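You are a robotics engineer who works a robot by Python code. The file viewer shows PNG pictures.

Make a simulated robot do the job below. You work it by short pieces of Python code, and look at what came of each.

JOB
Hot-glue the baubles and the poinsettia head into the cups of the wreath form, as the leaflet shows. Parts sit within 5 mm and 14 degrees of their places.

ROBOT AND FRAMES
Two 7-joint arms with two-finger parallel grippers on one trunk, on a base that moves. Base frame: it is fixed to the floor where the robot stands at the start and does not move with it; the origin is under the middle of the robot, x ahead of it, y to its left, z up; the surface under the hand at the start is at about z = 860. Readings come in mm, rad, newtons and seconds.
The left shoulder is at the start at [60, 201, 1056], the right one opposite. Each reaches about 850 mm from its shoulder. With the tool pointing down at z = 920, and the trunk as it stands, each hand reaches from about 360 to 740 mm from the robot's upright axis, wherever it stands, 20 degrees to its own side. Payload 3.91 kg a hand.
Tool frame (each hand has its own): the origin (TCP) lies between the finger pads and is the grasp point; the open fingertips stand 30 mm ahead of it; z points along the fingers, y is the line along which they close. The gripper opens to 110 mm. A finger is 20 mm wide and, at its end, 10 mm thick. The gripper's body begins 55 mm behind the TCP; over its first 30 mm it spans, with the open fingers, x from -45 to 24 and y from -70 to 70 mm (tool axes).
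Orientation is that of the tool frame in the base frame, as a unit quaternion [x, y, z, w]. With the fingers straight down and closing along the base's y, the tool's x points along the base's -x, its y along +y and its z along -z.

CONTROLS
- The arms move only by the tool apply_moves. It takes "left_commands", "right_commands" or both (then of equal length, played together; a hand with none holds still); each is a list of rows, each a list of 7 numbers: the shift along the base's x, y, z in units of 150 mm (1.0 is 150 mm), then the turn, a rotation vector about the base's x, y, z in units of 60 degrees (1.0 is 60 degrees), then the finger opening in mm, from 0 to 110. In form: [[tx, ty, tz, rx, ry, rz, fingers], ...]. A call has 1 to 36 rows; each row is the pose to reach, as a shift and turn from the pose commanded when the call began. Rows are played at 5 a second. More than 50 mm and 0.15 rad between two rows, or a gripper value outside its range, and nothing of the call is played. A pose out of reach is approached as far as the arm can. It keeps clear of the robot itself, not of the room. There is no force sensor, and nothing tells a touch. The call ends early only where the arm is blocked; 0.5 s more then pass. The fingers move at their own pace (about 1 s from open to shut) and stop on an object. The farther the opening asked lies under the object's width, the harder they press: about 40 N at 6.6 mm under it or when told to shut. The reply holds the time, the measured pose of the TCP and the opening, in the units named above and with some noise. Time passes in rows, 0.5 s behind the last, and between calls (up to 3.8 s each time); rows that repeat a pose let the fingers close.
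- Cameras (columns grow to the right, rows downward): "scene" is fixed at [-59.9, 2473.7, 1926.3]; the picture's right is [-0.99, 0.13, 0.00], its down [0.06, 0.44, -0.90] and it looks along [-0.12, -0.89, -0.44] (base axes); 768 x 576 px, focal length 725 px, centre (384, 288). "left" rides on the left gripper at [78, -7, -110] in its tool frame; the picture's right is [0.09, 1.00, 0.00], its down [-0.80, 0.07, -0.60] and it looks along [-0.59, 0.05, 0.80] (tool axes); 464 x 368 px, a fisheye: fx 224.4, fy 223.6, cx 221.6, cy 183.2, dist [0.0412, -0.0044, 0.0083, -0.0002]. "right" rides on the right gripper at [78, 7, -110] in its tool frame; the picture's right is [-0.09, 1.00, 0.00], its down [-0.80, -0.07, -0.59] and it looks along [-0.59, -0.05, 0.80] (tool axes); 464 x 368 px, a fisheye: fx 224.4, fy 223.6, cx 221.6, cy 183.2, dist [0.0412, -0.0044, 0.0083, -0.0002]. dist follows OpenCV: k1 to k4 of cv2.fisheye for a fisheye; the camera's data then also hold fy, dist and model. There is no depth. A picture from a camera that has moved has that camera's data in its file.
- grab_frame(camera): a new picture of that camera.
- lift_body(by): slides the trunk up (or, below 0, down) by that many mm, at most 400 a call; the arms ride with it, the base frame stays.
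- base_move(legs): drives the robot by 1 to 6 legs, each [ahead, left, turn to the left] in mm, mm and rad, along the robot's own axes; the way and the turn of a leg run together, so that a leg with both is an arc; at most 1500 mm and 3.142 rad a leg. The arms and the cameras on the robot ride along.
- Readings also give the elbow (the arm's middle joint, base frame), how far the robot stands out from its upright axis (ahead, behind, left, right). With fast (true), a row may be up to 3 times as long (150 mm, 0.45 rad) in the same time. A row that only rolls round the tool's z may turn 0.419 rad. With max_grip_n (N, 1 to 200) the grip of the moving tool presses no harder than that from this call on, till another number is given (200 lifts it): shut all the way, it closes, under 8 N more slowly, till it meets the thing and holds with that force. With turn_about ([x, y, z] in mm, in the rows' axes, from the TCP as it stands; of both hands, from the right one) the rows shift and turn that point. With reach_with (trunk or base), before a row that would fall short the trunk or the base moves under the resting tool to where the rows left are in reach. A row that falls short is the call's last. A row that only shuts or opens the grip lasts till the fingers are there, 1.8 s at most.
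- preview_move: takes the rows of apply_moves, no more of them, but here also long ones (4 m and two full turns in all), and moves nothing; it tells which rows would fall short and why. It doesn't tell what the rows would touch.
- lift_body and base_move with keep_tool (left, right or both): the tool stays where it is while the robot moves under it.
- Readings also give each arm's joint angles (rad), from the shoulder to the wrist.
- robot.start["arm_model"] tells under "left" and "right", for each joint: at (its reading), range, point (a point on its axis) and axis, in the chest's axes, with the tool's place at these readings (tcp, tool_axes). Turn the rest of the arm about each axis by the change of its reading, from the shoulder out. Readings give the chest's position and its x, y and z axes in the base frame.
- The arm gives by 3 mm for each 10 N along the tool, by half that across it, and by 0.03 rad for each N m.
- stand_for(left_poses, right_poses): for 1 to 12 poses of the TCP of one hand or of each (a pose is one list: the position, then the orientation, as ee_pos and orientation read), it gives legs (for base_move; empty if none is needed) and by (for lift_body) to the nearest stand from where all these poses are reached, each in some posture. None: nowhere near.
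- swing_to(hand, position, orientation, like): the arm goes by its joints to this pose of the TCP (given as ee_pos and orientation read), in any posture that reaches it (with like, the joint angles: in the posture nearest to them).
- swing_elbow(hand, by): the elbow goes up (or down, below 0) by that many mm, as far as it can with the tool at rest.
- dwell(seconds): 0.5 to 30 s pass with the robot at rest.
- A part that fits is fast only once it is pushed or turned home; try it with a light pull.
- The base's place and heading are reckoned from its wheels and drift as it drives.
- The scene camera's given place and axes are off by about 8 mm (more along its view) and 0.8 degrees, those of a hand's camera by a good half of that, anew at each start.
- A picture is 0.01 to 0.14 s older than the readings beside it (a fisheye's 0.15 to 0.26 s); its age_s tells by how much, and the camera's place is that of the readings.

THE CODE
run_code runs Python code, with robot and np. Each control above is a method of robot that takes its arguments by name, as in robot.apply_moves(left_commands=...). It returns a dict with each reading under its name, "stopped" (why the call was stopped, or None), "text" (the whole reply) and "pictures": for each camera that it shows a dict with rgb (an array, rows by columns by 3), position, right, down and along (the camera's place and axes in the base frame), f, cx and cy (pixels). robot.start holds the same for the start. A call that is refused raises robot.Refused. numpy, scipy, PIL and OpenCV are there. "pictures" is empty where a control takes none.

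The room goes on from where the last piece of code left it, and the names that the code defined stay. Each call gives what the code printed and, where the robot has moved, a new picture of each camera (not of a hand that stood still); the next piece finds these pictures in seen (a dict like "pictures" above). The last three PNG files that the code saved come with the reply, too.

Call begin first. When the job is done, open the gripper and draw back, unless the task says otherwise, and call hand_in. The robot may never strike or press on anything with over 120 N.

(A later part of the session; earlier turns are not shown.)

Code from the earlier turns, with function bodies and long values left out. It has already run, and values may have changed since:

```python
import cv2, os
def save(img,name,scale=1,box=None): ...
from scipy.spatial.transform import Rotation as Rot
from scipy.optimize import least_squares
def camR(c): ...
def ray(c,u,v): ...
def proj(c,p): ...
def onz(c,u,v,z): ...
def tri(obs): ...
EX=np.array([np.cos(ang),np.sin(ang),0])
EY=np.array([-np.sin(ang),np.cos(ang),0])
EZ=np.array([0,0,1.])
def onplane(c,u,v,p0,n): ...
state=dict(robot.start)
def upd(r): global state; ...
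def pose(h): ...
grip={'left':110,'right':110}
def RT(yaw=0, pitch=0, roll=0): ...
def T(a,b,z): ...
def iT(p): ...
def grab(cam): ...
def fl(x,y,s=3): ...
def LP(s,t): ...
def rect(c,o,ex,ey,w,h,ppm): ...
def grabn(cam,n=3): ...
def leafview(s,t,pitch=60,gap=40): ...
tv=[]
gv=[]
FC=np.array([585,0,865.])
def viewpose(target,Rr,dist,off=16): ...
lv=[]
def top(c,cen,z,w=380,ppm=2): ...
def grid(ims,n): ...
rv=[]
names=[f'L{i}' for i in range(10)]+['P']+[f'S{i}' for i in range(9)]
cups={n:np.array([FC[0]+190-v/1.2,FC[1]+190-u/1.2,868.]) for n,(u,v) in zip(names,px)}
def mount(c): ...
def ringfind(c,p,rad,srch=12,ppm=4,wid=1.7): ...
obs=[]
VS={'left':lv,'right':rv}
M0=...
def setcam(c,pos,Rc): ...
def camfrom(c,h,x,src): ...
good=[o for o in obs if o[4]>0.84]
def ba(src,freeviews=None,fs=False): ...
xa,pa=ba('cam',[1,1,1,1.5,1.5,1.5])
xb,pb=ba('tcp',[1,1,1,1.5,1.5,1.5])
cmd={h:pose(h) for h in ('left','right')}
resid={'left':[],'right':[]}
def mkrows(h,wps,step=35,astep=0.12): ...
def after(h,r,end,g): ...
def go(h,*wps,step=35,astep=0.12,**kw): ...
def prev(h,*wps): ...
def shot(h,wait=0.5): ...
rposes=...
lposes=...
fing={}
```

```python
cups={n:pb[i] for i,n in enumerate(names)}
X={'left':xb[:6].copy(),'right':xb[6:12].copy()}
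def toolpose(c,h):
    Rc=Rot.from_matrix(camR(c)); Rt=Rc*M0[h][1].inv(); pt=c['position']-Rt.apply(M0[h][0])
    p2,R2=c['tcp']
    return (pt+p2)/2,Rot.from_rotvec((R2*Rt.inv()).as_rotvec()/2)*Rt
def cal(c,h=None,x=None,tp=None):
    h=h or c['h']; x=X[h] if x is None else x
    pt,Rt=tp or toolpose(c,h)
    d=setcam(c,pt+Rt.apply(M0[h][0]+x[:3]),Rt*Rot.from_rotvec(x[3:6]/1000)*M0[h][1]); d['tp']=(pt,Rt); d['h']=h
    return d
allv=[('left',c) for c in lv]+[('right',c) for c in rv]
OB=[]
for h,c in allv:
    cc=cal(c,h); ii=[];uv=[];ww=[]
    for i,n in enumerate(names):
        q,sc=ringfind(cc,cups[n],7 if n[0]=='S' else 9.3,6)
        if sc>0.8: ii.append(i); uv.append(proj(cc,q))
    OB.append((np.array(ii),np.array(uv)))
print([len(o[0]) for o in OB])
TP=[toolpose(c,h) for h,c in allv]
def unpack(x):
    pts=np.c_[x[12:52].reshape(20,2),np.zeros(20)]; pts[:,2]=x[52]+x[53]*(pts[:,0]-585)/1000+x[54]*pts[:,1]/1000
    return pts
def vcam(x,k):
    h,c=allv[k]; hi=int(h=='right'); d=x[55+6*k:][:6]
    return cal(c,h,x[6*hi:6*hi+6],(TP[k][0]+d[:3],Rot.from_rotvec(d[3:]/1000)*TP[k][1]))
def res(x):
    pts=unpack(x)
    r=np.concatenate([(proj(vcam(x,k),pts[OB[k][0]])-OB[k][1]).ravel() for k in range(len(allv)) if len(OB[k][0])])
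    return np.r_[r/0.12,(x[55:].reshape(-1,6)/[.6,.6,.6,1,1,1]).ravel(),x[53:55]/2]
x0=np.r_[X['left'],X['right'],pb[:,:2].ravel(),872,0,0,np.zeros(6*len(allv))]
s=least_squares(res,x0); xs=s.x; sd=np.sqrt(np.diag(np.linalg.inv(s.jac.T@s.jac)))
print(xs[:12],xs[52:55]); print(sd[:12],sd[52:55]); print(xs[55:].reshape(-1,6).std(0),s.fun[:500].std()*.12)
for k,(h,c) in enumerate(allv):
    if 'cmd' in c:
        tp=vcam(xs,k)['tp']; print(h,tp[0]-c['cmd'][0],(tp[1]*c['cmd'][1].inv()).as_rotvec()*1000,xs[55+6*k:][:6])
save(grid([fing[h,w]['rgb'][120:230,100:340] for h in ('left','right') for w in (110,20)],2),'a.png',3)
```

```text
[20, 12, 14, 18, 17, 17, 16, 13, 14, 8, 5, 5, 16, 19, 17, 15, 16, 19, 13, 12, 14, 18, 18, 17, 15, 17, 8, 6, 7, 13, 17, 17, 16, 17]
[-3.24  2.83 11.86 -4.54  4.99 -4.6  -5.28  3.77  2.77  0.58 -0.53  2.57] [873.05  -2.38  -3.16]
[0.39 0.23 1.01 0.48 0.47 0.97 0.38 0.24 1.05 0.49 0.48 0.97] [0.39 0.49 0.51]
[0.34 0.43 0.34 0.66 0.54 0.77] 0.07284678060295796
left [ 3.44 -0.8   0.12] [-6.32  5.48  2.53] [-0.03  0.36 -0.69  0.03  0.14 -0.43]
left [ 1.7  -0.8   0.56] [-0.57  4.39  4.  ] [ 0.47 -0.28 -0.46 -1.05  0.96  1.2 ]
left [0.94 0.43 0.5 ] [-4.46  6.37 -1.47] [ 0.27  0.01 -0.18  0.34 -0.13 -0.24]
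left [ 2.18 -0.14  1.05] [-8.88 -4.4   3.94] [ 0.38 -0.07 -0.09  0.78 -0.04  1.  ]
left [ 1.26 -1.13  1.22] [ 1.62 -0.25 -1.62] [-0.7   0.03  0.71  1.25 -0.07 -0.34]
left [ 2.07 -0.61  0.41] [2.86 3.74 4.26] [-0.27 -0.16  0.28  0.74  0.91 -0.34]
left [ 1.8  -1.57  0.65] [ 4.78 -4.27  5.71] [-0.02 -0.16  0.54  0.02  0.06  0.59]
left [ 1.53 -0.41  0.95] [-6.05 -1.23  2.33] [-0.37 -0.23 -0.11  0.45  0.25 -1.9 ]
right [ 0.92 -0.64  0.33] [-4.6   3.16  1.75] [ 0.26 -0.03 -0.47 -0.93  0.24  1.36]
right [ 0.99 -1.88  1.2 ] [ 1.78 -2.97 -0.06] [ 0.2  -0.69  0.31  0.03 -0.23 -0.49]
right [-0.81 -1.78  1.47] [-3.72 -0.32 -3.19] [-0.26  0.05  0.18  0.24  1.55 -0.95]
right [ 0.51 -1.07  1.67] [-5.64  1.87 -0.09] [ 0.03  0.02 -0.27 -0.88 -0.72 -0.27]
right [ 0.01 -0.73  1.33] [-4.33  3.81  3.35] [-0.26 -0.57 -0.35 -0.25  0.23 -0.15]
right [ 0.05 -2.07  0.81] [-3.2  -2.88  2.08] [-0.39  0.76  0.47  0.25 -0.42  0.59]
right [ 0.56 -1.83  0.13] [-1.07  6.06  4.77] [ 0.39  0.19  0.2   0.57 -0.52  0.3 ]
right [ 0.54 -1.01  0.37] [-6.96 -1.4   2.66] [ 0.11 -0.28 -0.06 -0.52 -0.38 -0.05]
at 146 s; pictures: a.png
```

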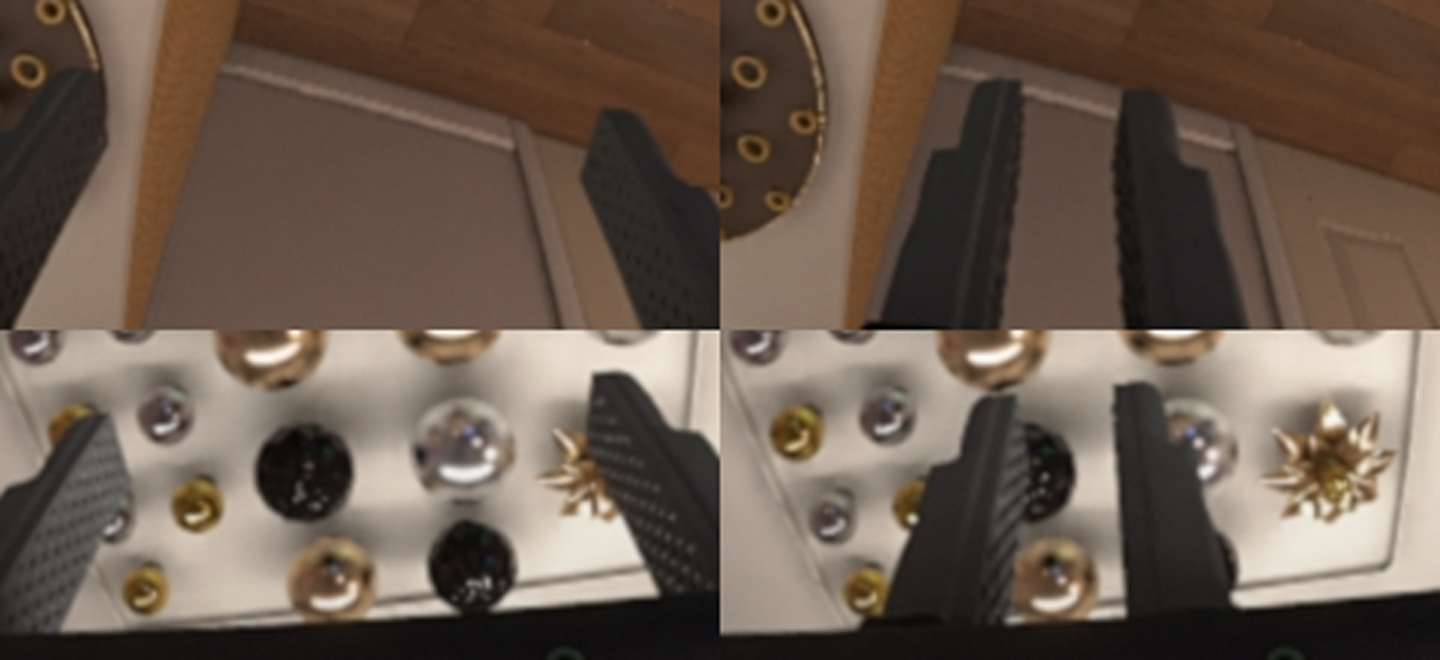

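```python
X={'left':xs[:6].copy(),'right':xs[6:12].copy()}
cups={n:unpack(xs)[i] for i,n in enumerate(names)}
I0=(np.zeros(3),Rot.identity())
fo={'left':[([10,-54.8,30],(132.7,143.3)),([-10,-54.8,30],(135.3,167.3)),([10,54.8,30],(300.7,156.3)),([-10,54.8,30],(293.7,178.7)),([10,-10,30],(200,146.3)),([10,10,30],(234.7,149.7))],
'right':[([10,-55,30],(135.3,147.3)),([-10,-55,30],(143.3,169)),([10,55,30],(297,134)),([-10,55,30],(295,158.7)),([10,-10,30],(198,141.3)),([10,10,30],(231,138))]}
for h in fo:
    cc=cal(fing[h,110],h,tp=I0)
    for p,uv in fo[h]: print(h,p,proj(cc,p)-uv,onplane(cc,*uv,p,np.array([0,1.,0])) if abs(p[1])>50 else '',onplane(cc,*uv,p,np.array([0,0,1.])))
for n in names: print(n,cups[n])
def circ(P):
    A=np.c_[2*P[:,:2],np.ones(len(P))]; s=np.linalg.lstsq(A,(P[:,:2]**2).sum(1),rcond=None)[0]; return s[:2],np.sqrt(s[2]+s[0]**2+s[1]**2)
PP=np.array([cups[n] for n in names]); print(circ(PP[:10]),circ(PP[11:]))
cen=circ(PP[:10])[0]; print(np.degrees(np.arctan2(PP[:,1]-cen[1],PP[:,0]-cen[0])),np.linalg.norm(PP[:,:2]-cen,axis=1))
```

```text
left [10, -54.8, 30] [ 0.83 -1.9 ] [  9.52 -54.8   28.16] [  8.57 -55.54  30.  ]
left [-10, -54.8, 30] [ 1.44 -0.25] [ -8.47 -54.8   27.26] [-10.29 -55.92  30.  ]
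left [10, 54.8, 30] [-2.34 -2.09] [10.95 54.8  25.49] [ 8.62 56.93 30.  ]
left [-10, 54.8, 30] [-2.85 -0.34] [-6.94 54.8  25.25] [-10.09  57.05  30.  ]
left [10, -10, 30] [ 1.25 -1.04]  [  9.19 -10.76  30.  ]
left [10, 10, 30] [-2.18 -1.99]  [ 8.7  11.57 30.  ]
right [10, -55, 30] [ 2.52 -1.52] [ 11.2  -55.    25.39] [  9.07 -57.27  30.  ]
right [-10, -55, 30] [1.87 0.21] [ -7.87 -55.    27.03] [ -9.66 -56.45  30.  ]
right [10, 55, 30] [-1.36 -1.64] [10.22 55.   26.79] [ 8.72 56.07 30.  ]
right [-10, 55, 30] [-1.49 -1.11] [-8.79 55.   26.35] [-11.02  56.22  30.  ]
right [10, -10, 30] [ 2.02 -2.41]  [  8.35 -11.62  30.  ]
right [10, 10, 30] [-1.26 -1.67]  [ 8.7  10.75 30.  ]
L0 [518.29  93.42 872.91]
L1 [572.9  115.25 872.71]
L2 [630.99 105.91 872.6 ]
L3 [675.86  67.78 872.62]
L4 [694.56  11.97 872.75]
L5 [681.92 -45.43 872.96]
L6 [641.58 -88.13 873.19]
L7 [ 585.   -103.85  873.37]
L8 [528.47 -88.35 873.46]
L9 [488.02 -45.87 873.42]
P [477.5   29.29 873.21]
S0 [532.5  137.25 872.74]
S1 [607.71 145.47 872.53]
S2 [676.28 113.73 872.47]
S3 [718.53  51.15 872.57]
S4 [722.48 -24.15 872.8 ]
S5 [687.19 -90.77 873.09]
S6 [ 622.66 -129.52  873.37]
S7 [ 547.48 -129.67  873.54]
S8 [482.97 -91.17 873.58]
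(array([584.88,   6.04]), np.float64(109.90343174812618)) (array([584.85,   6.32]), np.float64(141.01705958743636))
[ 127.31   96.26   65.22   34.16    3.09  -27.94  -58.95  -89.94 -120.86 -151.81  167.78  111.76   80.7    49.68   18.65  -12.38  -43.42  -74.42 -105.4  -136.35] [109.86 109.86 109.99 109.95 109.85 109.85 109.93 109.89 109.96 109.89 109.87 141.28 141.28 141.25 141.06 140.88 140.86 140.73 140.77 140.84]
at 146 s; pictures: none, as the robot has not moved
```

```python
cmd['right']=(cmd['right'][0]+np.mean(resid['right'],0)[:3],cmd['right'][1])
cmd['left']=(cmd['left'][0]+np.mean(resid['left'],0)[:3],cmd['left'][1])
print(np.mean(resid['right'],0),np.mean(resid['left'],0)); resid={'left':[],'right':[]}
tv2=[]
for tgt,y,p,d in [((500,-250),-12.8,0,290),((620,-250),-12.8,0,280),((640,-400),-12.8,0,280),((520,-440),-12.8,0,290),((500,-420),-12.8,25,290),((580,-440),-70,15,280),((600,-260),50,15,280),((500,-260),20,25,280)]:
    ps=viewpose(T(*tgt,890),RT(y,p),d,18)
    t=prev('right',ps)
    if 'every row' not in t: print(t); continue
    go('right',ps); tv2.append(cal(shot('right'))); print(iT(ps[0]))
def topT(c,a,b,z,w=440,ppm=1.5):
    return rect(c,T(a+w/2,b+w/2,z),-EY,-EX,w,w,ppm)
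save(grid([topT(c,590,-350,895,440,1.05) for c in tv2],3),'a.png')
```

```text
[ 0.38 -2.46  1.49 -0.92  2.35  1.76] [ 2.04 -0.4  -0.37 -2.13 -0.31  2.72]
[ 488.39 -250.   1055.81]
[ 611.48 -250.   1046.3 ]
[ 631.48 -400.   1046.3 ]
[ 508.39 -440.   1055.81]
[ 419.4  -420.   1035.36]
[ 553.63 -399.08 1038.76]
[ 577.75 -303.3  1038.76]
[ 437.98 -299.97 1028.05]
at 165 s; pictures: scene, right, a.png
```

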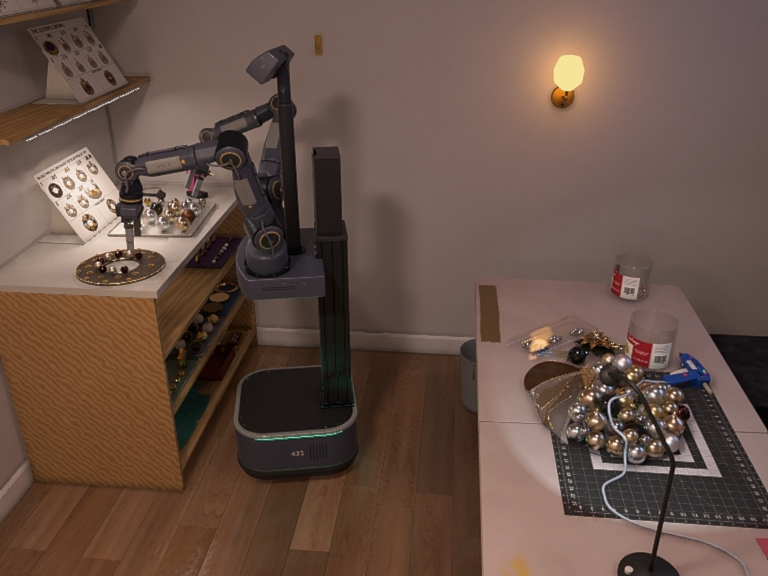

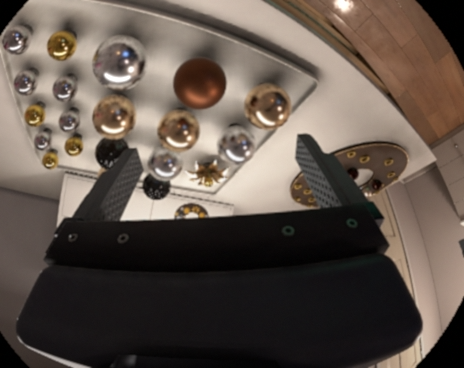

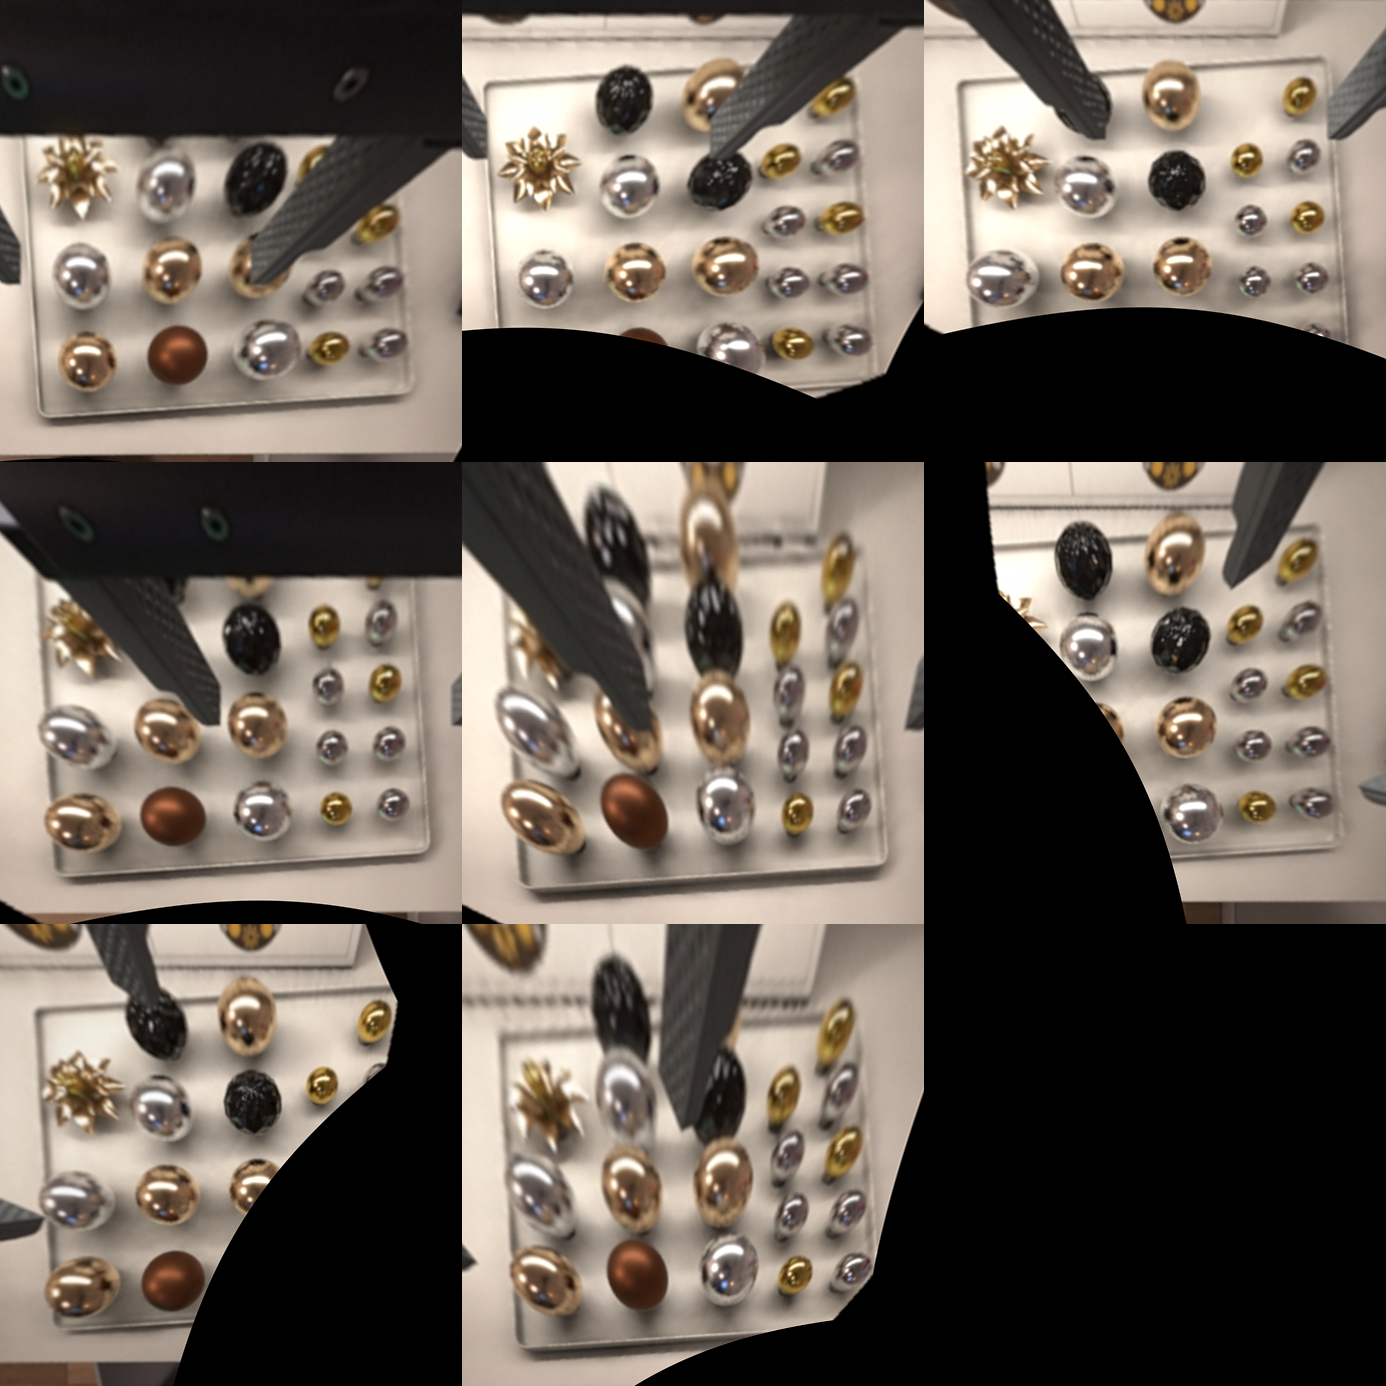

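```python
from scipy.ndimage import map_coordinates, gaussian_filter1d
ini={'G1':(87,361),'BR':(177,355),'V1':(264,349),'V2':(82,276),'G2':(172,271),'G3':(258,266),'V3':(166,186),'K1':(253,181),'K2':(161,98),'G4':(247,95),
'g1':(335,346),'s1':(331,285),'s2':(327,222),'g2':(323,160),'s3':(393,342),'s4':(388,280),'g3':(384,218),'s5':(380,157),'g4':(375,96)}
parts={n:np.r_[T(810-v/1.05,-130-u/1.05,897 if n[0].isupper() else 887),27 if n[0].isupper() else 15] for n,(u,v) in ini.items()}
def fingermask(c):
    # True where the picture shows the room rather than the hand
    m=np.ones((368,464),np.uint8); cc=cal(c,tp=I0); w=c.get('w',110)/2
    for sg in (1,-1):
        pts=np.array([[x,sg*(w+y),z] for x in(-12,12) for y,z in[(-1,32),(12,32),(-1,-60),(22,-60),(18,10)]])
        cv2.fillConvexPoly(m,cv2.convexHull(proj(cc,pts).astype(np.int32)),0)
    if c['h']=='right': cv2.fillPoly(m,[np.array([[0,222],[130,217],[380,197],[464,190],[464,368],[0,368]])],0)
    else: cv2.fillPoly(m,[np.array([[0,208],[130,228],[380,236],[464,236],[464,368],[0,368]])],0)
    m[:2]=0; m[:,:2]=0; m[:,-2:]=0
    return m
def silh(c,s,dr,n=72):
    d=s[:3]-c['position']; D=np.linalg.norm(d); d=d/D
    e1=np.cross(d,[0,1,0.1]); e1/=np.linalg.norm(e1); e2=np.cross(d,e1)
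    ph=np.linspace(0,2*np.pi,n,endpoint=False)
    al=np.arcsin((s[3]+np.asarray(dr))/D)
    dirs=np.cos(al)[None,:,None]*d+np.sin(al)[None,:,None]*(np.cos(ph)[:,None,None]*e1+np.sin(ph)[:,None,None]*e2)
    return dirs
def edgerays(c,s,rng=4,others=()):
    if 'mask' not in c: c['mask']=fingermask(c)
    dr=np.arange(-rng,rng+.01,0.2); dirs=silh(c,s,dr); uv=proj(c,c['position']+dirs*100)
    ok=map_coordinates(c['mask'],[uv[...,1],uv[...,0]],order=0,cval=0).min(1)>0
    for o in others:
        d=o[:3]-c['position']; D=np.linalg.norm(d)
        ok&=np.arccos(np.clip(dirs@(d/D),-1,1)).min(1)>np.arcsin(o[3]/D)
    pr=np.stack([map_coordinates(c['rgb'][...,k].astype(float),[uv[...,1],uv[...,0]],order=3,mode='nearest') for k in range(3)],-1)
    g=gaussian_filter1d(pr,2,axis=1,order=1); g=np.linalg.norm(g,axis=2)*np.exp(-(dr/rng)**2*0.7)
    j=g.argmax(1); ok&=(j>1)&(j<len(dr)-2)&(g.max(1)>1.0)
    return dirs[np.arange(len(j)),j][ok]
def fitsphere(cs,s,others=(),fix={},rngs=(5,3,2)):
    s=np.array(s,float); free=[i for i in range(4) if i not in fix]
    for i in fix: s[i]=fix[i]
    for rng in rngs:
        E=[(c['position'],edgerays(c,s,rng,others)) for c in cs]; E=[e for e in E if len(e[1])>12]
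        def f(x):
            t=s.copy(); t[free]=x
            return np.concatenate([np.linalg.norm(np.cross(d,t[:3]-p),axis=1)-t[3] for p,d in E])
        r=least_squares(f,s[free],loss='cauchy',f_scale=0.4); s[free]=r.x
    return s,np.median(abs(r.fun)),len(r.fun)
for n in parts:
    s,e,k=fitsphere(tv2,parts[n],[parts[m] for m in parts if m!=n]); parts[n]=s; print(n,s,iT(s[:3]),round(e,2),k)
def overlay(c,sph=(),pts=(),sc=3,box=None,flip=True):
    im=cv2.resize(c['rgb'],None,fx=sc,fy=sc,interpolation=cv2.INTER_CUBIC)
    for s in sph:
        uv=proj(c,c['position']+silh(c,s,[0],36)[:,0]*100)
        for u in uv: cv2.circle(im,tuple(np.round((u+.5)*sc-.5).astype(int).tolist()),1,(0,255,0),-1)
    for p in pts:
        u=proj(c,p); cv2.drawMarker(im,tuple(np.round((u+.5)*sc-.5).astype(int).tolist()),(0,255,255),cv2.MARKER_CROSS,7,1)
    if box: im=im[box[1]*sc:box[3]*sc,box[0]*sc:box[2]*sc]
    return im[::-1,::-1].copy() if flip else im
save(overlay(tv2[4],parts.values(),sc=4,box=(100,0,440,220)),'a.png')
```

```text
G1 [ 407.13 -311.52  898.12   27.58] [ 466.03 -213.58  898.12] 0.35 360
BR [ 394.01 -394.7   898.46   27.35] [ 471.67 -297.6   898.46] 0.22 372
V1 [ 380.33 -477.94  897.47   27.05] [ 476.76 -381.8   897.47] 0.44 390
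V2 [ 486.59 -323.93  896.77   27.03] [ 546.26 -208.07  896.77] 0.45 488
G2 [ 473.09 -407.61  896.89   27.  ] [ 551.64 -292.67  896.89] 0.39 452
G3 [ 459.24 -490.48  898.7    27.29] [ 556.5  -376.55  898.7 ] 0.37 462
V3 [ 552.16 -420.14  896.34   27.13] [ 631.52 -287.37  896.34] 0.38 385
K1 [ 538.1  -502.83  899.34   26.41] [ 636.13 -371.12  899.34] 0.21 452
K2 [ 630.18 -433.09  898.82   26.31] [ 710.47 -282.71  898.82] 0.24 287
G4 [ 616.39 -515.46  899.94   27.29] [ 715.27 -366.09  899.94] 0.23 309
g1 [ 369.47 -545.87  886.61   15.29] [ 481.23 -450.45  886.61] 0.22 432
s1 [ 428.66 -555.21  886.78   15.22] [ 541.02 -446.44  886.78] 0.26 498
s2 [ 488.1  -564.83  886.5    15.21] [ 601.11 -442.65  886.5 ] 0.23 423
g2 [ 547.35 -574.21  886.1    15.22] [ 660.96 -438.68  886.1 ] 0.22 503
s3 [ 360.88 -600.74  887.06   15.15] [ 485.01 -505.86  887.06] 0.3 438
s4 [ 419.98 -610.64  885.96   15.19] [ 544.84 -502.42  885.96] 0.33 500
g3 [ 479.25 -619.94  886.28   15.22] [ 604.69 -498.36  886.28] 0.24 465
s5 [ 538.32 -629.41  886.44   15.31] [ 664.39 -494.5   886.44] 0.24 430
g4 [ 596.53 -638.2   885.51   14.89] [ 723.1  -490.18  885.51] 0.28 383
at 165 s; pictures: a.png
```

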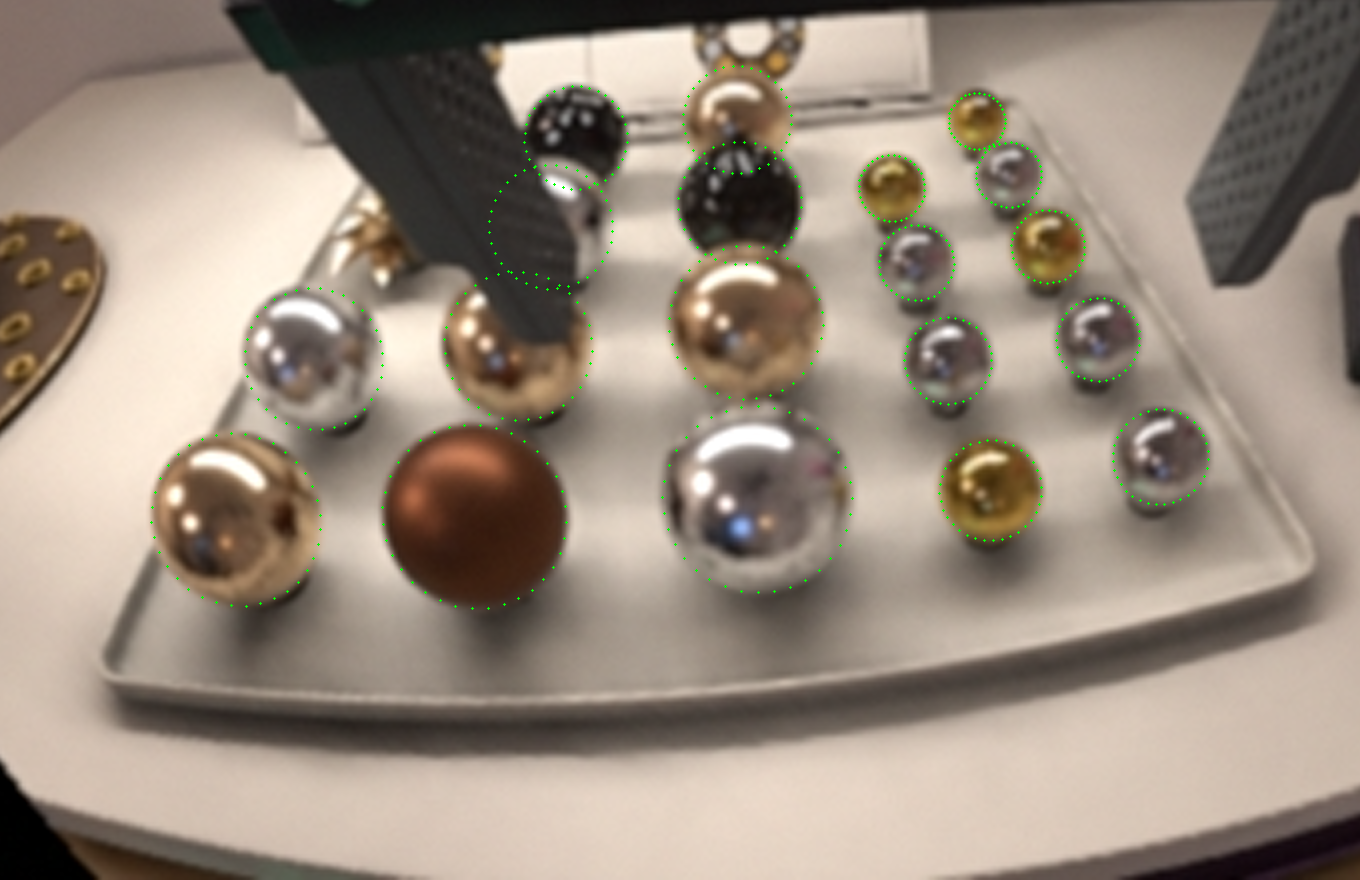

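```python
for c in gv: c['h']='right'
gc=[cal(c) for c in gv]
for nm,a,b in [('tip',(1007,707),(957,715)),('stick',(574,674),(368,713)),('hfb',(717,890),(571,993)),('hbb',(655,878),(489,981)),('trig',(768,828),(637,908))]:
    p,e=tri([(gc[0],*fl(*a)),(gc[1],*fl(*b))]); print(nm,iT(p),e)
go('right',(T(470,-420,1100),RT(-12.8,10)))
for ps in [(T(530,-610,1110),RT(-12.8,0)),(T(440,-600,1090),RT(-12.8-20,30))]:
    t=prev('right',ps)
    if 'every row' not in t: print(t); continue
    go('right',ps); gc.append(cal(shot('right')))
    save(overlay(gc[-1]),f'g{len(gc)}.png')
```

```text
tip [ 454.78 -579.17  986.95] [[0.1, 0.2], [-0.1, -0.3]]
stick [ 631.59 -674.99  987.04] [[0.3, -0.2], [-0.4, 0.2]]
hfb [ 567.76 -644.36  882.91] [[0.2, -0.2], [-0.2, 0.2]]
hbb [ 595.84 -641.62  892.73] [[-0.0, 0.0], [0.0, -0.0]]
trig [ 541.39 -627.51  924.2 ] [[0.0, -0.2], [0.0, 0.2]]
right hand would fall short: row 1 (row 1: joint 4 at its end (1 is at the shoulder); short by 6.0 mm and 0.0 rad; the last pose is in reach with the trunk moved by 50.0 mm; with reach_with the robot looks for a place from which the rows are in reach)
at 169 s; pictures: scene, right, g3.png
```

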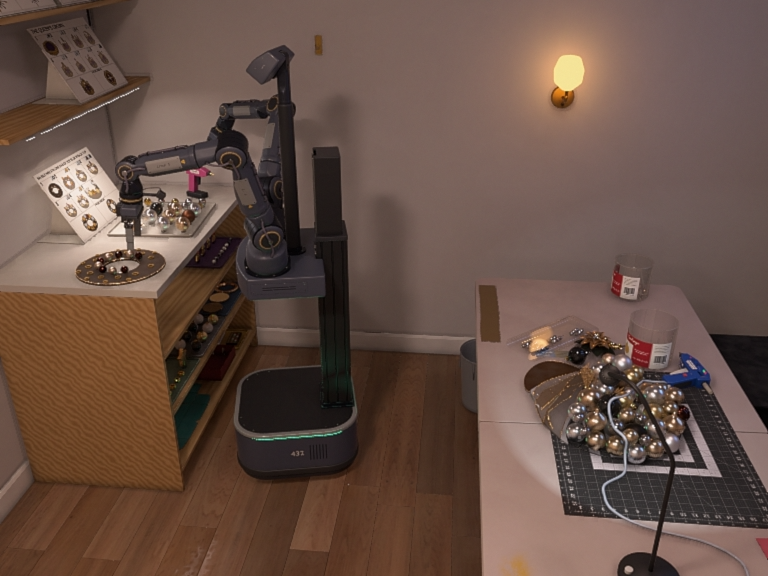

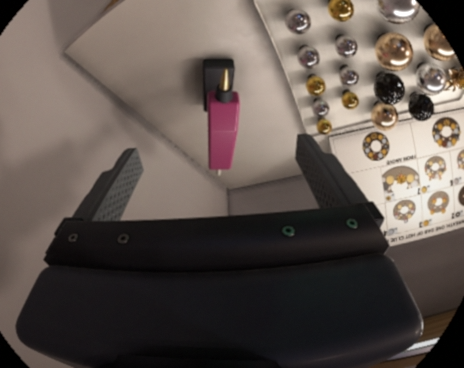

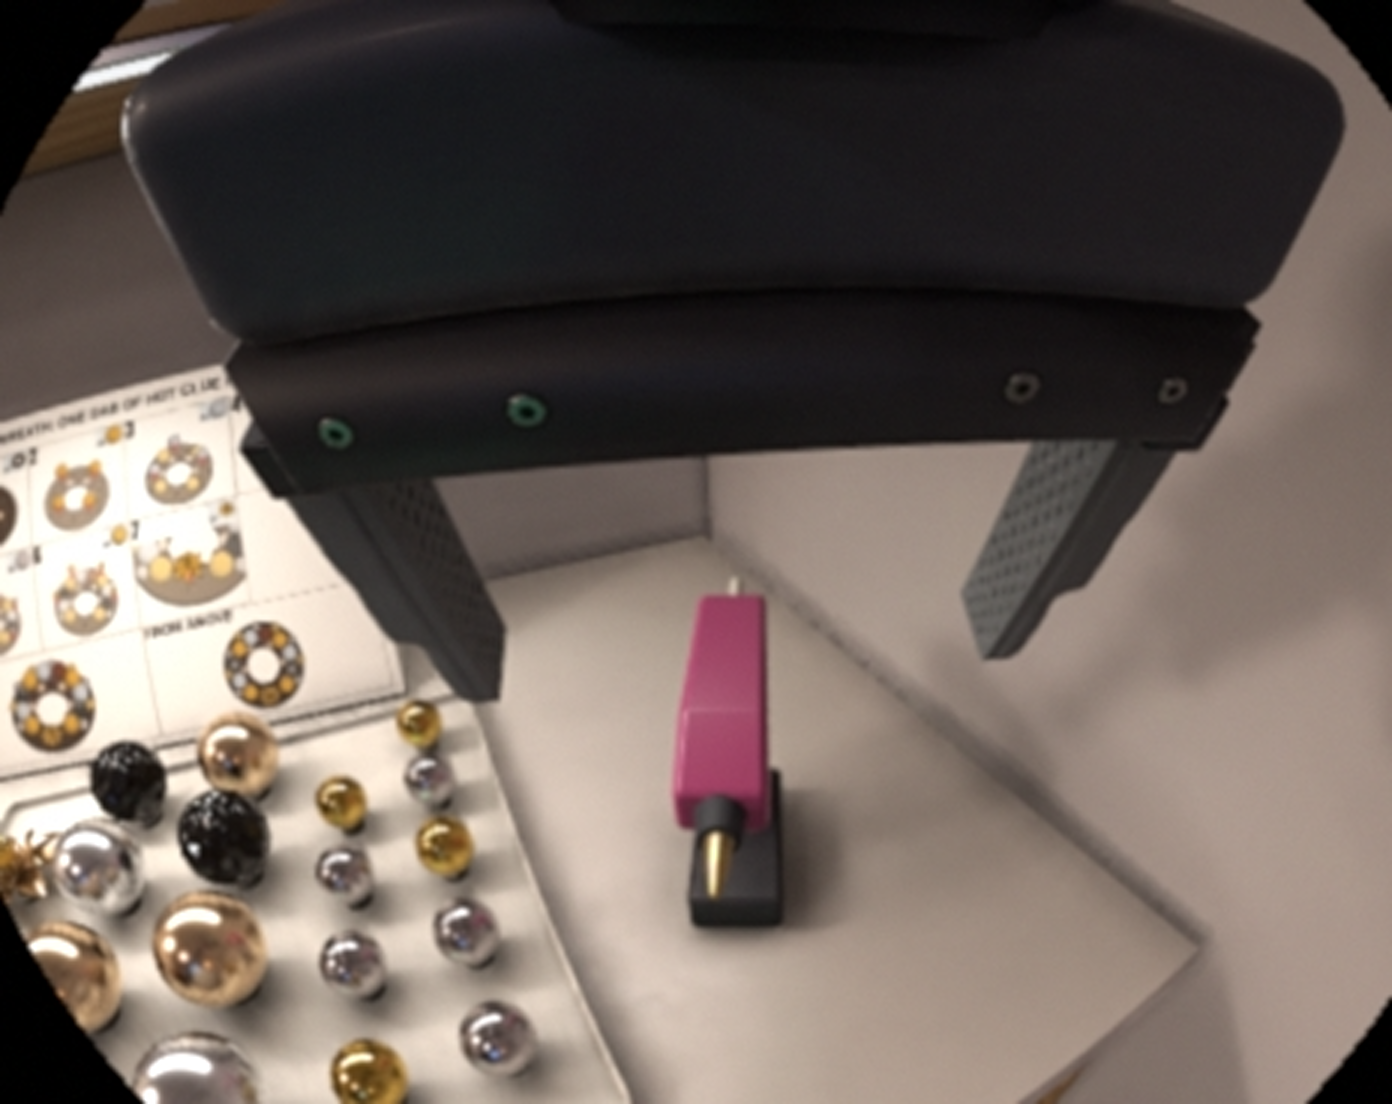

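```python
tip,e=tri([(gc[0],*fl(1007,707)),(gc[1],*fl(957,715)),(gc[2],*fl(715,899))]); print(tip,iT(tip),e)
stk,e=tri([(gc[0],*fl(574,674)),(gc[1],*fl(368,713)),(gc[2],*fl(736,579))]); print(stk,iT(stk),e)
gx=tip-stk; print(np.linalg.norm(gx)); gx[2]=0; gx/=np.linalg.norm(gx); gy=np.cross(EZ,gx); print(gx,gy,np.degrees(np.arctan2(gx[1],gx[0])))
G0=np.array([tip[0],tip[1],tip[2]])
def gg(p): p=np.asarray(p)-G0; return np.array([p@gx,p@gy,p[2]])
for nm,pp in [('body top back L',(701,597)),('body top back R',(765,597)),('kink L',(685,710)),('kink R',(768,708))]:
    print(nm,gg(onz(gc[2],*fl(*pp),tip[2]+21)))
for nm,pp in [('foot front L',(692,922)),('foot front R',(782,922))]:
    print(nm,gg(onz(gc[2],*fl(*pp),860)))
ims=[]
for c,off in((gc[1],-15),(gc[1],0),(gc[0],-15)):
    im=rect(c,G0-210*gx+40*EZ+off*gy,gx,-EZ,220,180,3.1)
    for x in range(0,221,10): cv2.line(im,(int(x*3.1),0),(int(x*3.1),im.shape[0]),(0,255,255) if (x-210)%50==0 else (90,90,90),1)
    for z in range(0,181,10): cv2.line(im,(0,int(z*3.1)),(im.shape[1],int(z*3.1)),(0,255,255) if (z-40)%50==0 else (90,90,90),1)
    ims.append(im)
save(grid(ims,2),'a.png')
```

```text
[ 307.24 -675.2   983.51] [ 449.19 -590.36  983.51] [[-0.9, 0.7], [1.3, -0.8], [0.4, -0.2]]
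[ 467.14 -808.57  985.07] [ 634.67 -684.99  985.07] [[0.5, 0.1], [-0.5, 0.1], [-0.0, -0.1]]
208.22471400656767
[-0.77  0.64  0.  ] [-0.64 -0.77  0.  ] 140.16892836910523
body top back L [-150.56  -13.67   21.  ]
body top back R [-149.5    15.61   21.  ]
kink L [-65.05 -12.75  21.  ]
kink R [-65.9   16.01  21.  ]
foot front L [ -78.38  -21.66 -123.51]
foot front R [ -78.76   22.4  -123.51]
at 169 s; pictures: a.png
```

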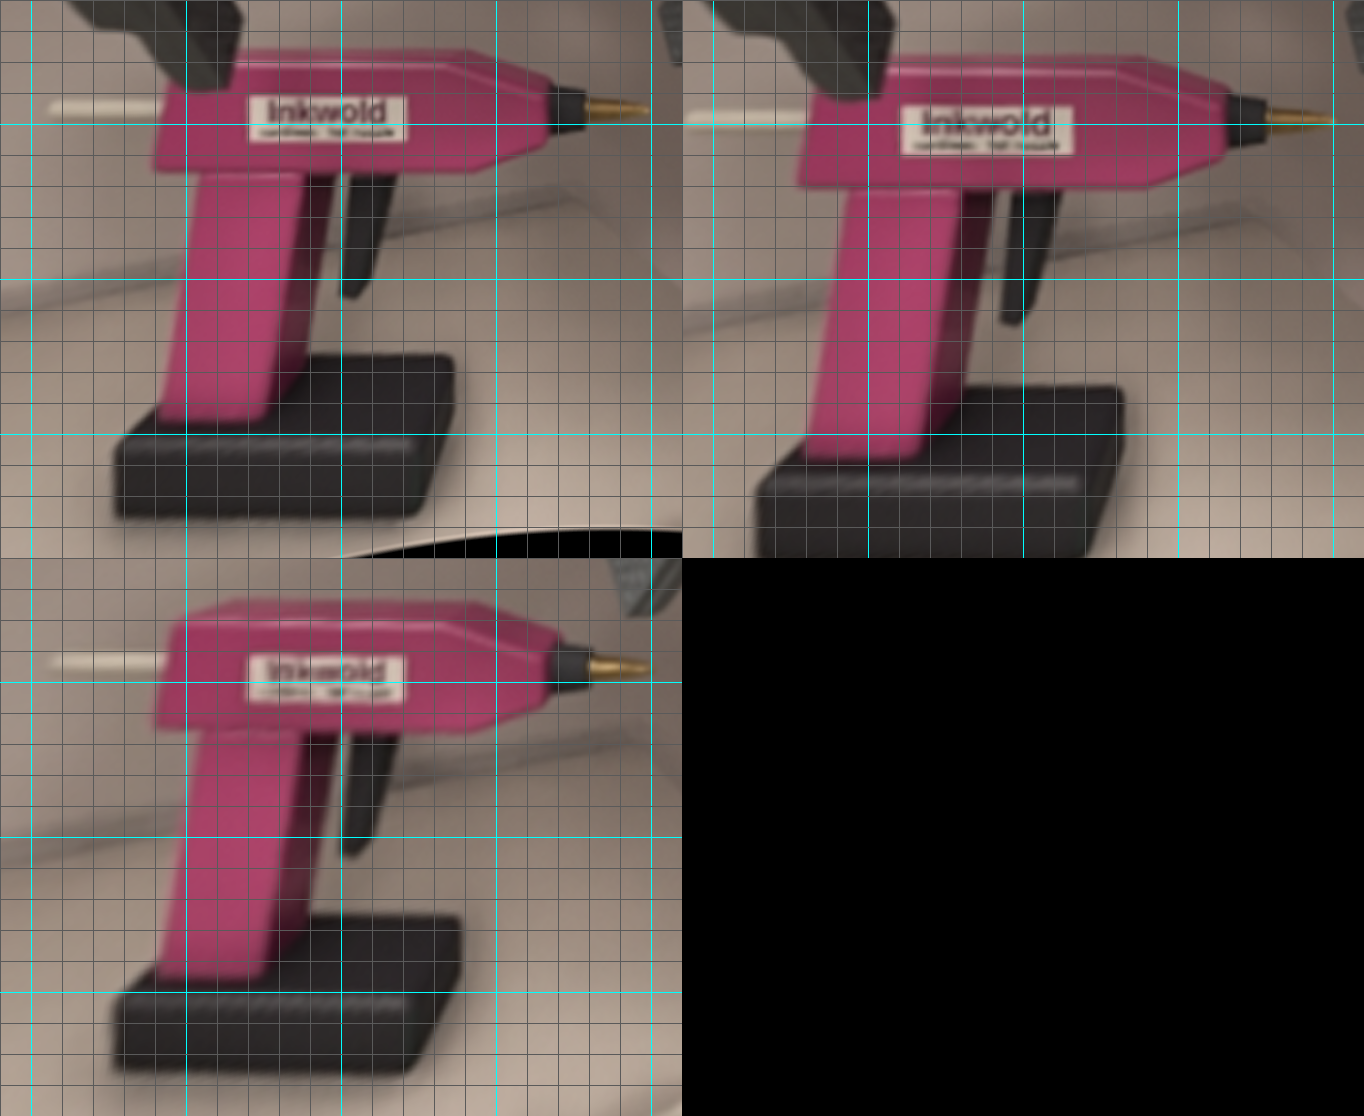

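```python
G0[2]=984.0
RG0=Rot.from_matrix(np.c_[gx,gy,EZ])
Rgr=RT(np.degrees(np.arctan2(gx[1],gx[0]))-180,0)
Pgr=G0-108*gx+0.7*gy+15*EZ
print(Pgr,prev('right',(Pgr+[0,0,70],Rgr),(Pgr,Rgr)))
go('right',(Pgr+[0,0,100],Rgr,64),(Pgr+[0,0,55],Rgr,64))
c=cal(shot('right')); gc.append(c)
def GP(x,y,z): return G0+x*gx+y*gy+z*EZ
save(overlay(c,pts=[GP(0,0,0),GP(-155,15,20),GP(-155,-15,20),GP(-65,15,20),GP(-65,-15,20),GP(-108,15,20),GP(-108,-15,20)]),'a.png')
print(c['tp'][0]-cmd['right'][0])
```

```text
[ 389.73 -744.92  999.  ] right hand would fall short: row 1, 2 (row 1: the arm is stretched; short by 14.0 mm and 0.07 rad; another posture of the arm reaches the last pose; with reach_with the robot looks for a place from which the rows are in reach)
!! right off [-15.13   9.22  43.   -49.82 -67.05  26.35] None
[-14.18  10.32  41.78]
at 171 s; pictures: scene, right, a.png
```

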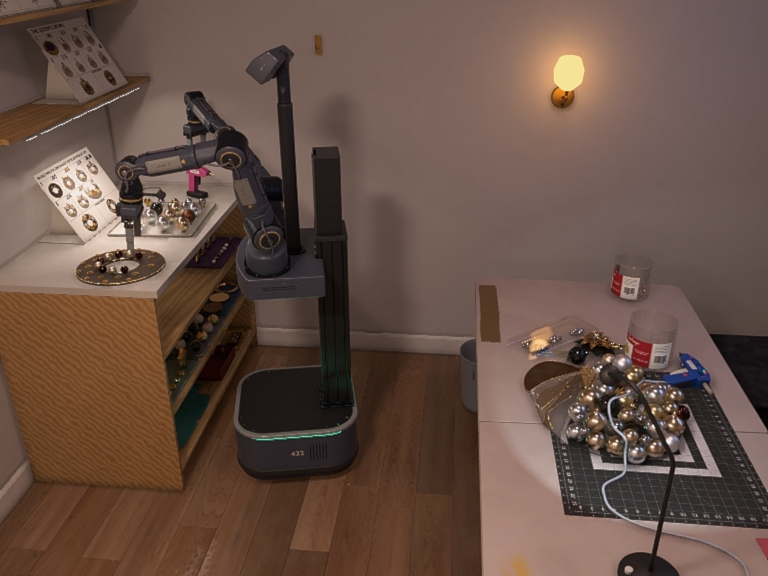

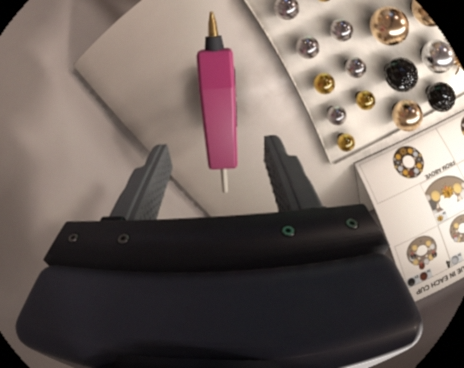

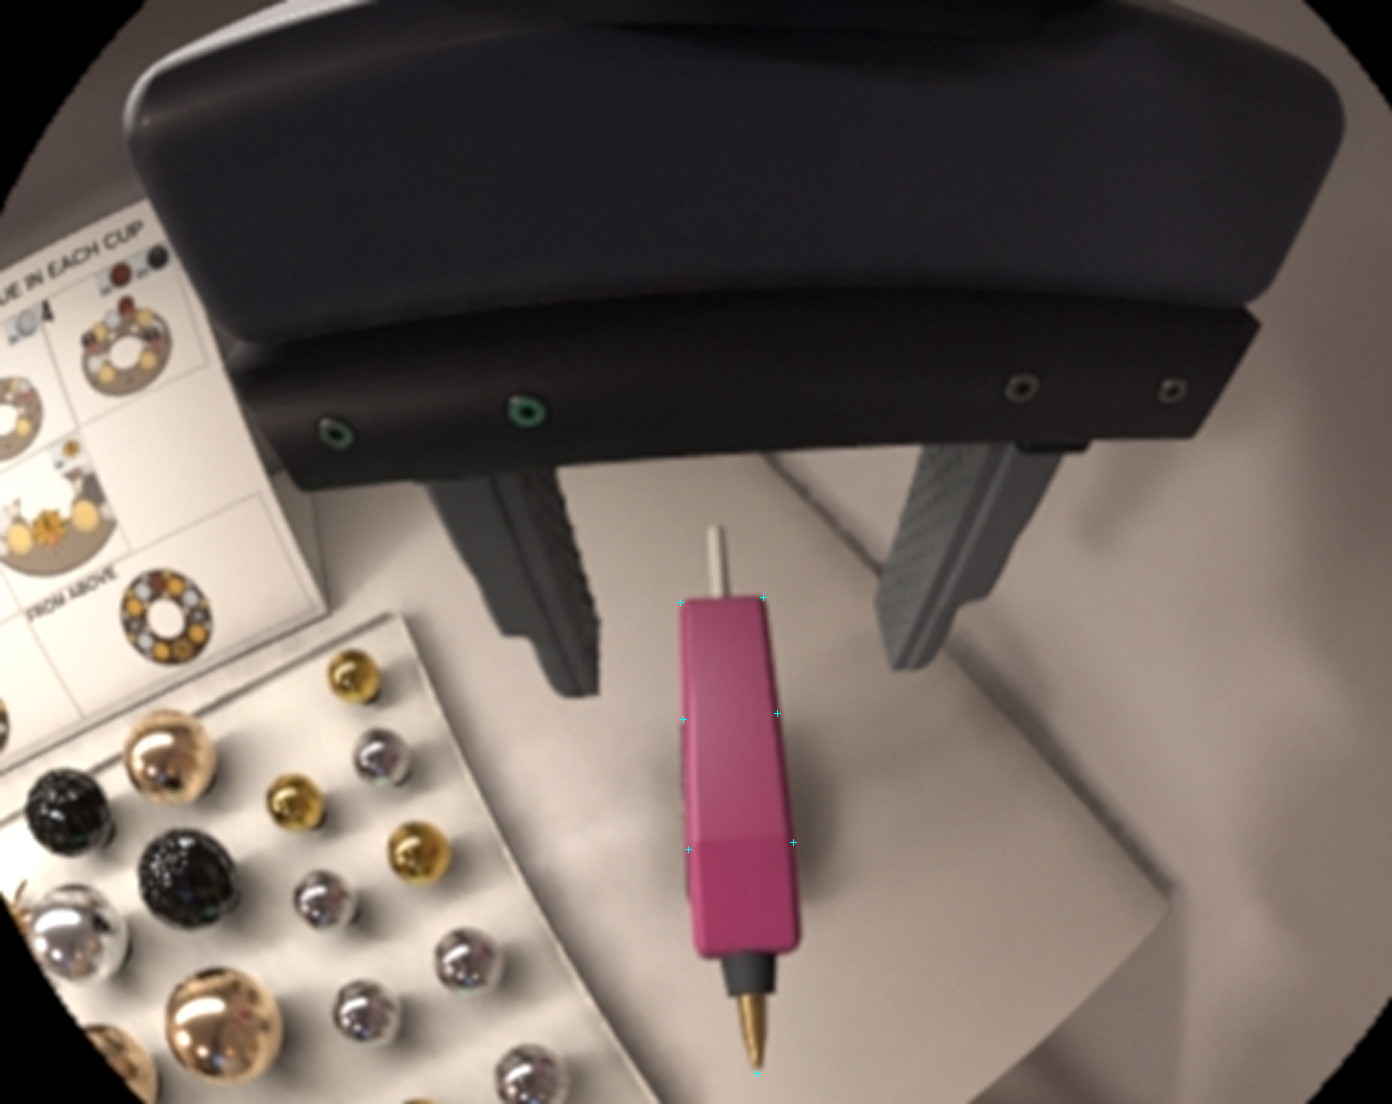

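```python
print(state['right_joint angles'],state['chest position'],state['trunk travel left (down, up)'])
AM=robot.start['arm_model']
def rodr(a,t):
    K=np.array([[0,-a[2],a[1]],[a[2],0,-a[0]],[-a[1],a[0],0]]); return np.eye(3)+np.sin(t)*K+(1-np.cos(t))*K@K
def fk(h,q,chest=None):
    m=AM[h]; Rm=np.eye(3); t=np.zeros(3); pts=[]; axs=[]
    for i in range(7):
        a=np.array(m['axis'][i]); a=a/np.linalg.norm(a); p=np.array(m['point'][i])
        pts.append(Rm@p+t); axs.append(Rm@a)
        Ri=rodr(a,q[i]-m['at'][i]); t=t+Rm@(p-Ri@p); Rm=Rm@Ri
    ch=np.array(state['chest position'] if chest is None else chest)
    return Rm@np.array(m['tcp'])+t+ch,Rm@np.array(m['tool_axes']).T,np.array(pts)+ch,np.array(axs)
for h in('left','right'):
    p,Rm,pts,_=fk(h,state[h+'_joint angles']); print(p-pose(h)[0],(Rot.from_matrix(Rm)*pose(h)[1].inv()).as_rotvec(),pts[3]-state[h+'_elbow'],np.linalg.norm(pts[3]-pts[1]),np.linalg.norm(pts[5]-pts[3]))
def ik(h,p,Rr,q0,chest=None,it=60,marg=0.08):
    q=np.array(q0,float); rg=np.array(AM[h]['range']); lo,hi=rg[:,0]+marg,rg[:,1]-marg; lo[3]=0.35; Rd=Rr.as_matrix()
    for i in range(it):
        pc,Rm,pts,axs=fk(h,q,chest)
        e=np.r_[(p-pc)/300,Rot.from_matrix(Rd@Rm.T).as_rotvec()]
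        if np.linalg.norm(e)<1e-3: break
        J=np.r_[np.cross(axs,pc-pts).T/300,axs.T]
        dq=J.T@np.linalg.solve(J@J.T+0.003*np.eye(6),e)
        blk=((q<=lo)&(dq<0))|((q>=hi)&(dq>0))
        if blk.any():
            J[:,blk]=0; dq=J.T@np.linalg.solve(J@J.T+0.003*np.eye(6),e)
        dq*=min(1,0.3/abs(dq).max()); q=np.clip(q+dq,lo,hi)
    return q,np.linalg.norm(e)
def go(h,*wps,step=35,astep=0.12,check=True,**kw):
    rows,g,end=mkrows(h,wps,step,astep)
    if check:
        t=robot.preview_move(**{h+'_commands':rows})['text']
        if 'every row is in reach' not in t: raise RuntimeError('preview: '+t)
    r=upd(robot.apply_moves(**{h+'_commands':rows},**kw)); r['ok']=after(h,r,end,g)
    if r.get('stopped'): raise RuntimeError(r['text'])
    return r
cmd['right']=c['tp']; resid['right']=[]
Rgr=RT(np.degrees(np.arctan2(gx[1],gx[0]))-180,15)
Pgr=GP(-103,0.7,14)
for dz in(0,50,90): print(ik('right',Pgr+[0,0,dz],Rgr,state['right_joint angles']))
go('right',(Pgr-Rgr.apply([0,0,65]),Rgr,64))
print(resid['right'],state['right_joint angles'])
c=cal(shot('right')); print(c['tp'][0]-cmd['right'][0])
save(overlay(c,pts=[GP(0,0,0),GP(-155,15,20),GP(-155,-15,20),GP(-65,15,20),GP(-65,-15,20),GP(-108,15,20),GP(-108,-15,20)]),'a.png')
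```

```text
[0.948, 0.881, 0.817, 0.024, -0.993, 1.874, -0.358] [2.0, -0.6, 1055.9] [-500.0, 90.0]
[-1.37  0.62  0.71] [-0. -0. -0.] [ 0.7  -0.54 -0.06] 337.9542727958256 311.96836752595345
[-1.52  1.87  1.49] [-0. -0. -0.] [ 1.92  0.7  -0.83] 337.93718906761023 312.0398874205772
(array([ 1.35,  0.77,  0.95,  0.81, -0.88,  1.28, -0.03]), np.float64(9.259388262512318e-05))
(array([ 1.3 ,  0.73,  0.95,  0.7 , -0.86,  1.4 , -0.07]), np.float64(3.5455085474936616e-05))
(array([ 1.23,  0.72,  0.94,  0.56, -0.86,  1.51, -0.12]), np.float64(7.541104247107287e-05))
[array([-1.47,  2.24,  0.21, -0.74, -0.64, -5.14])] [1.375, 0.663, 0.997, 0.803, -0.833, 1.391, -0.042]
[-0.76  1.07  0.45]
at 173 s; pictures: scene, right, a.png
```

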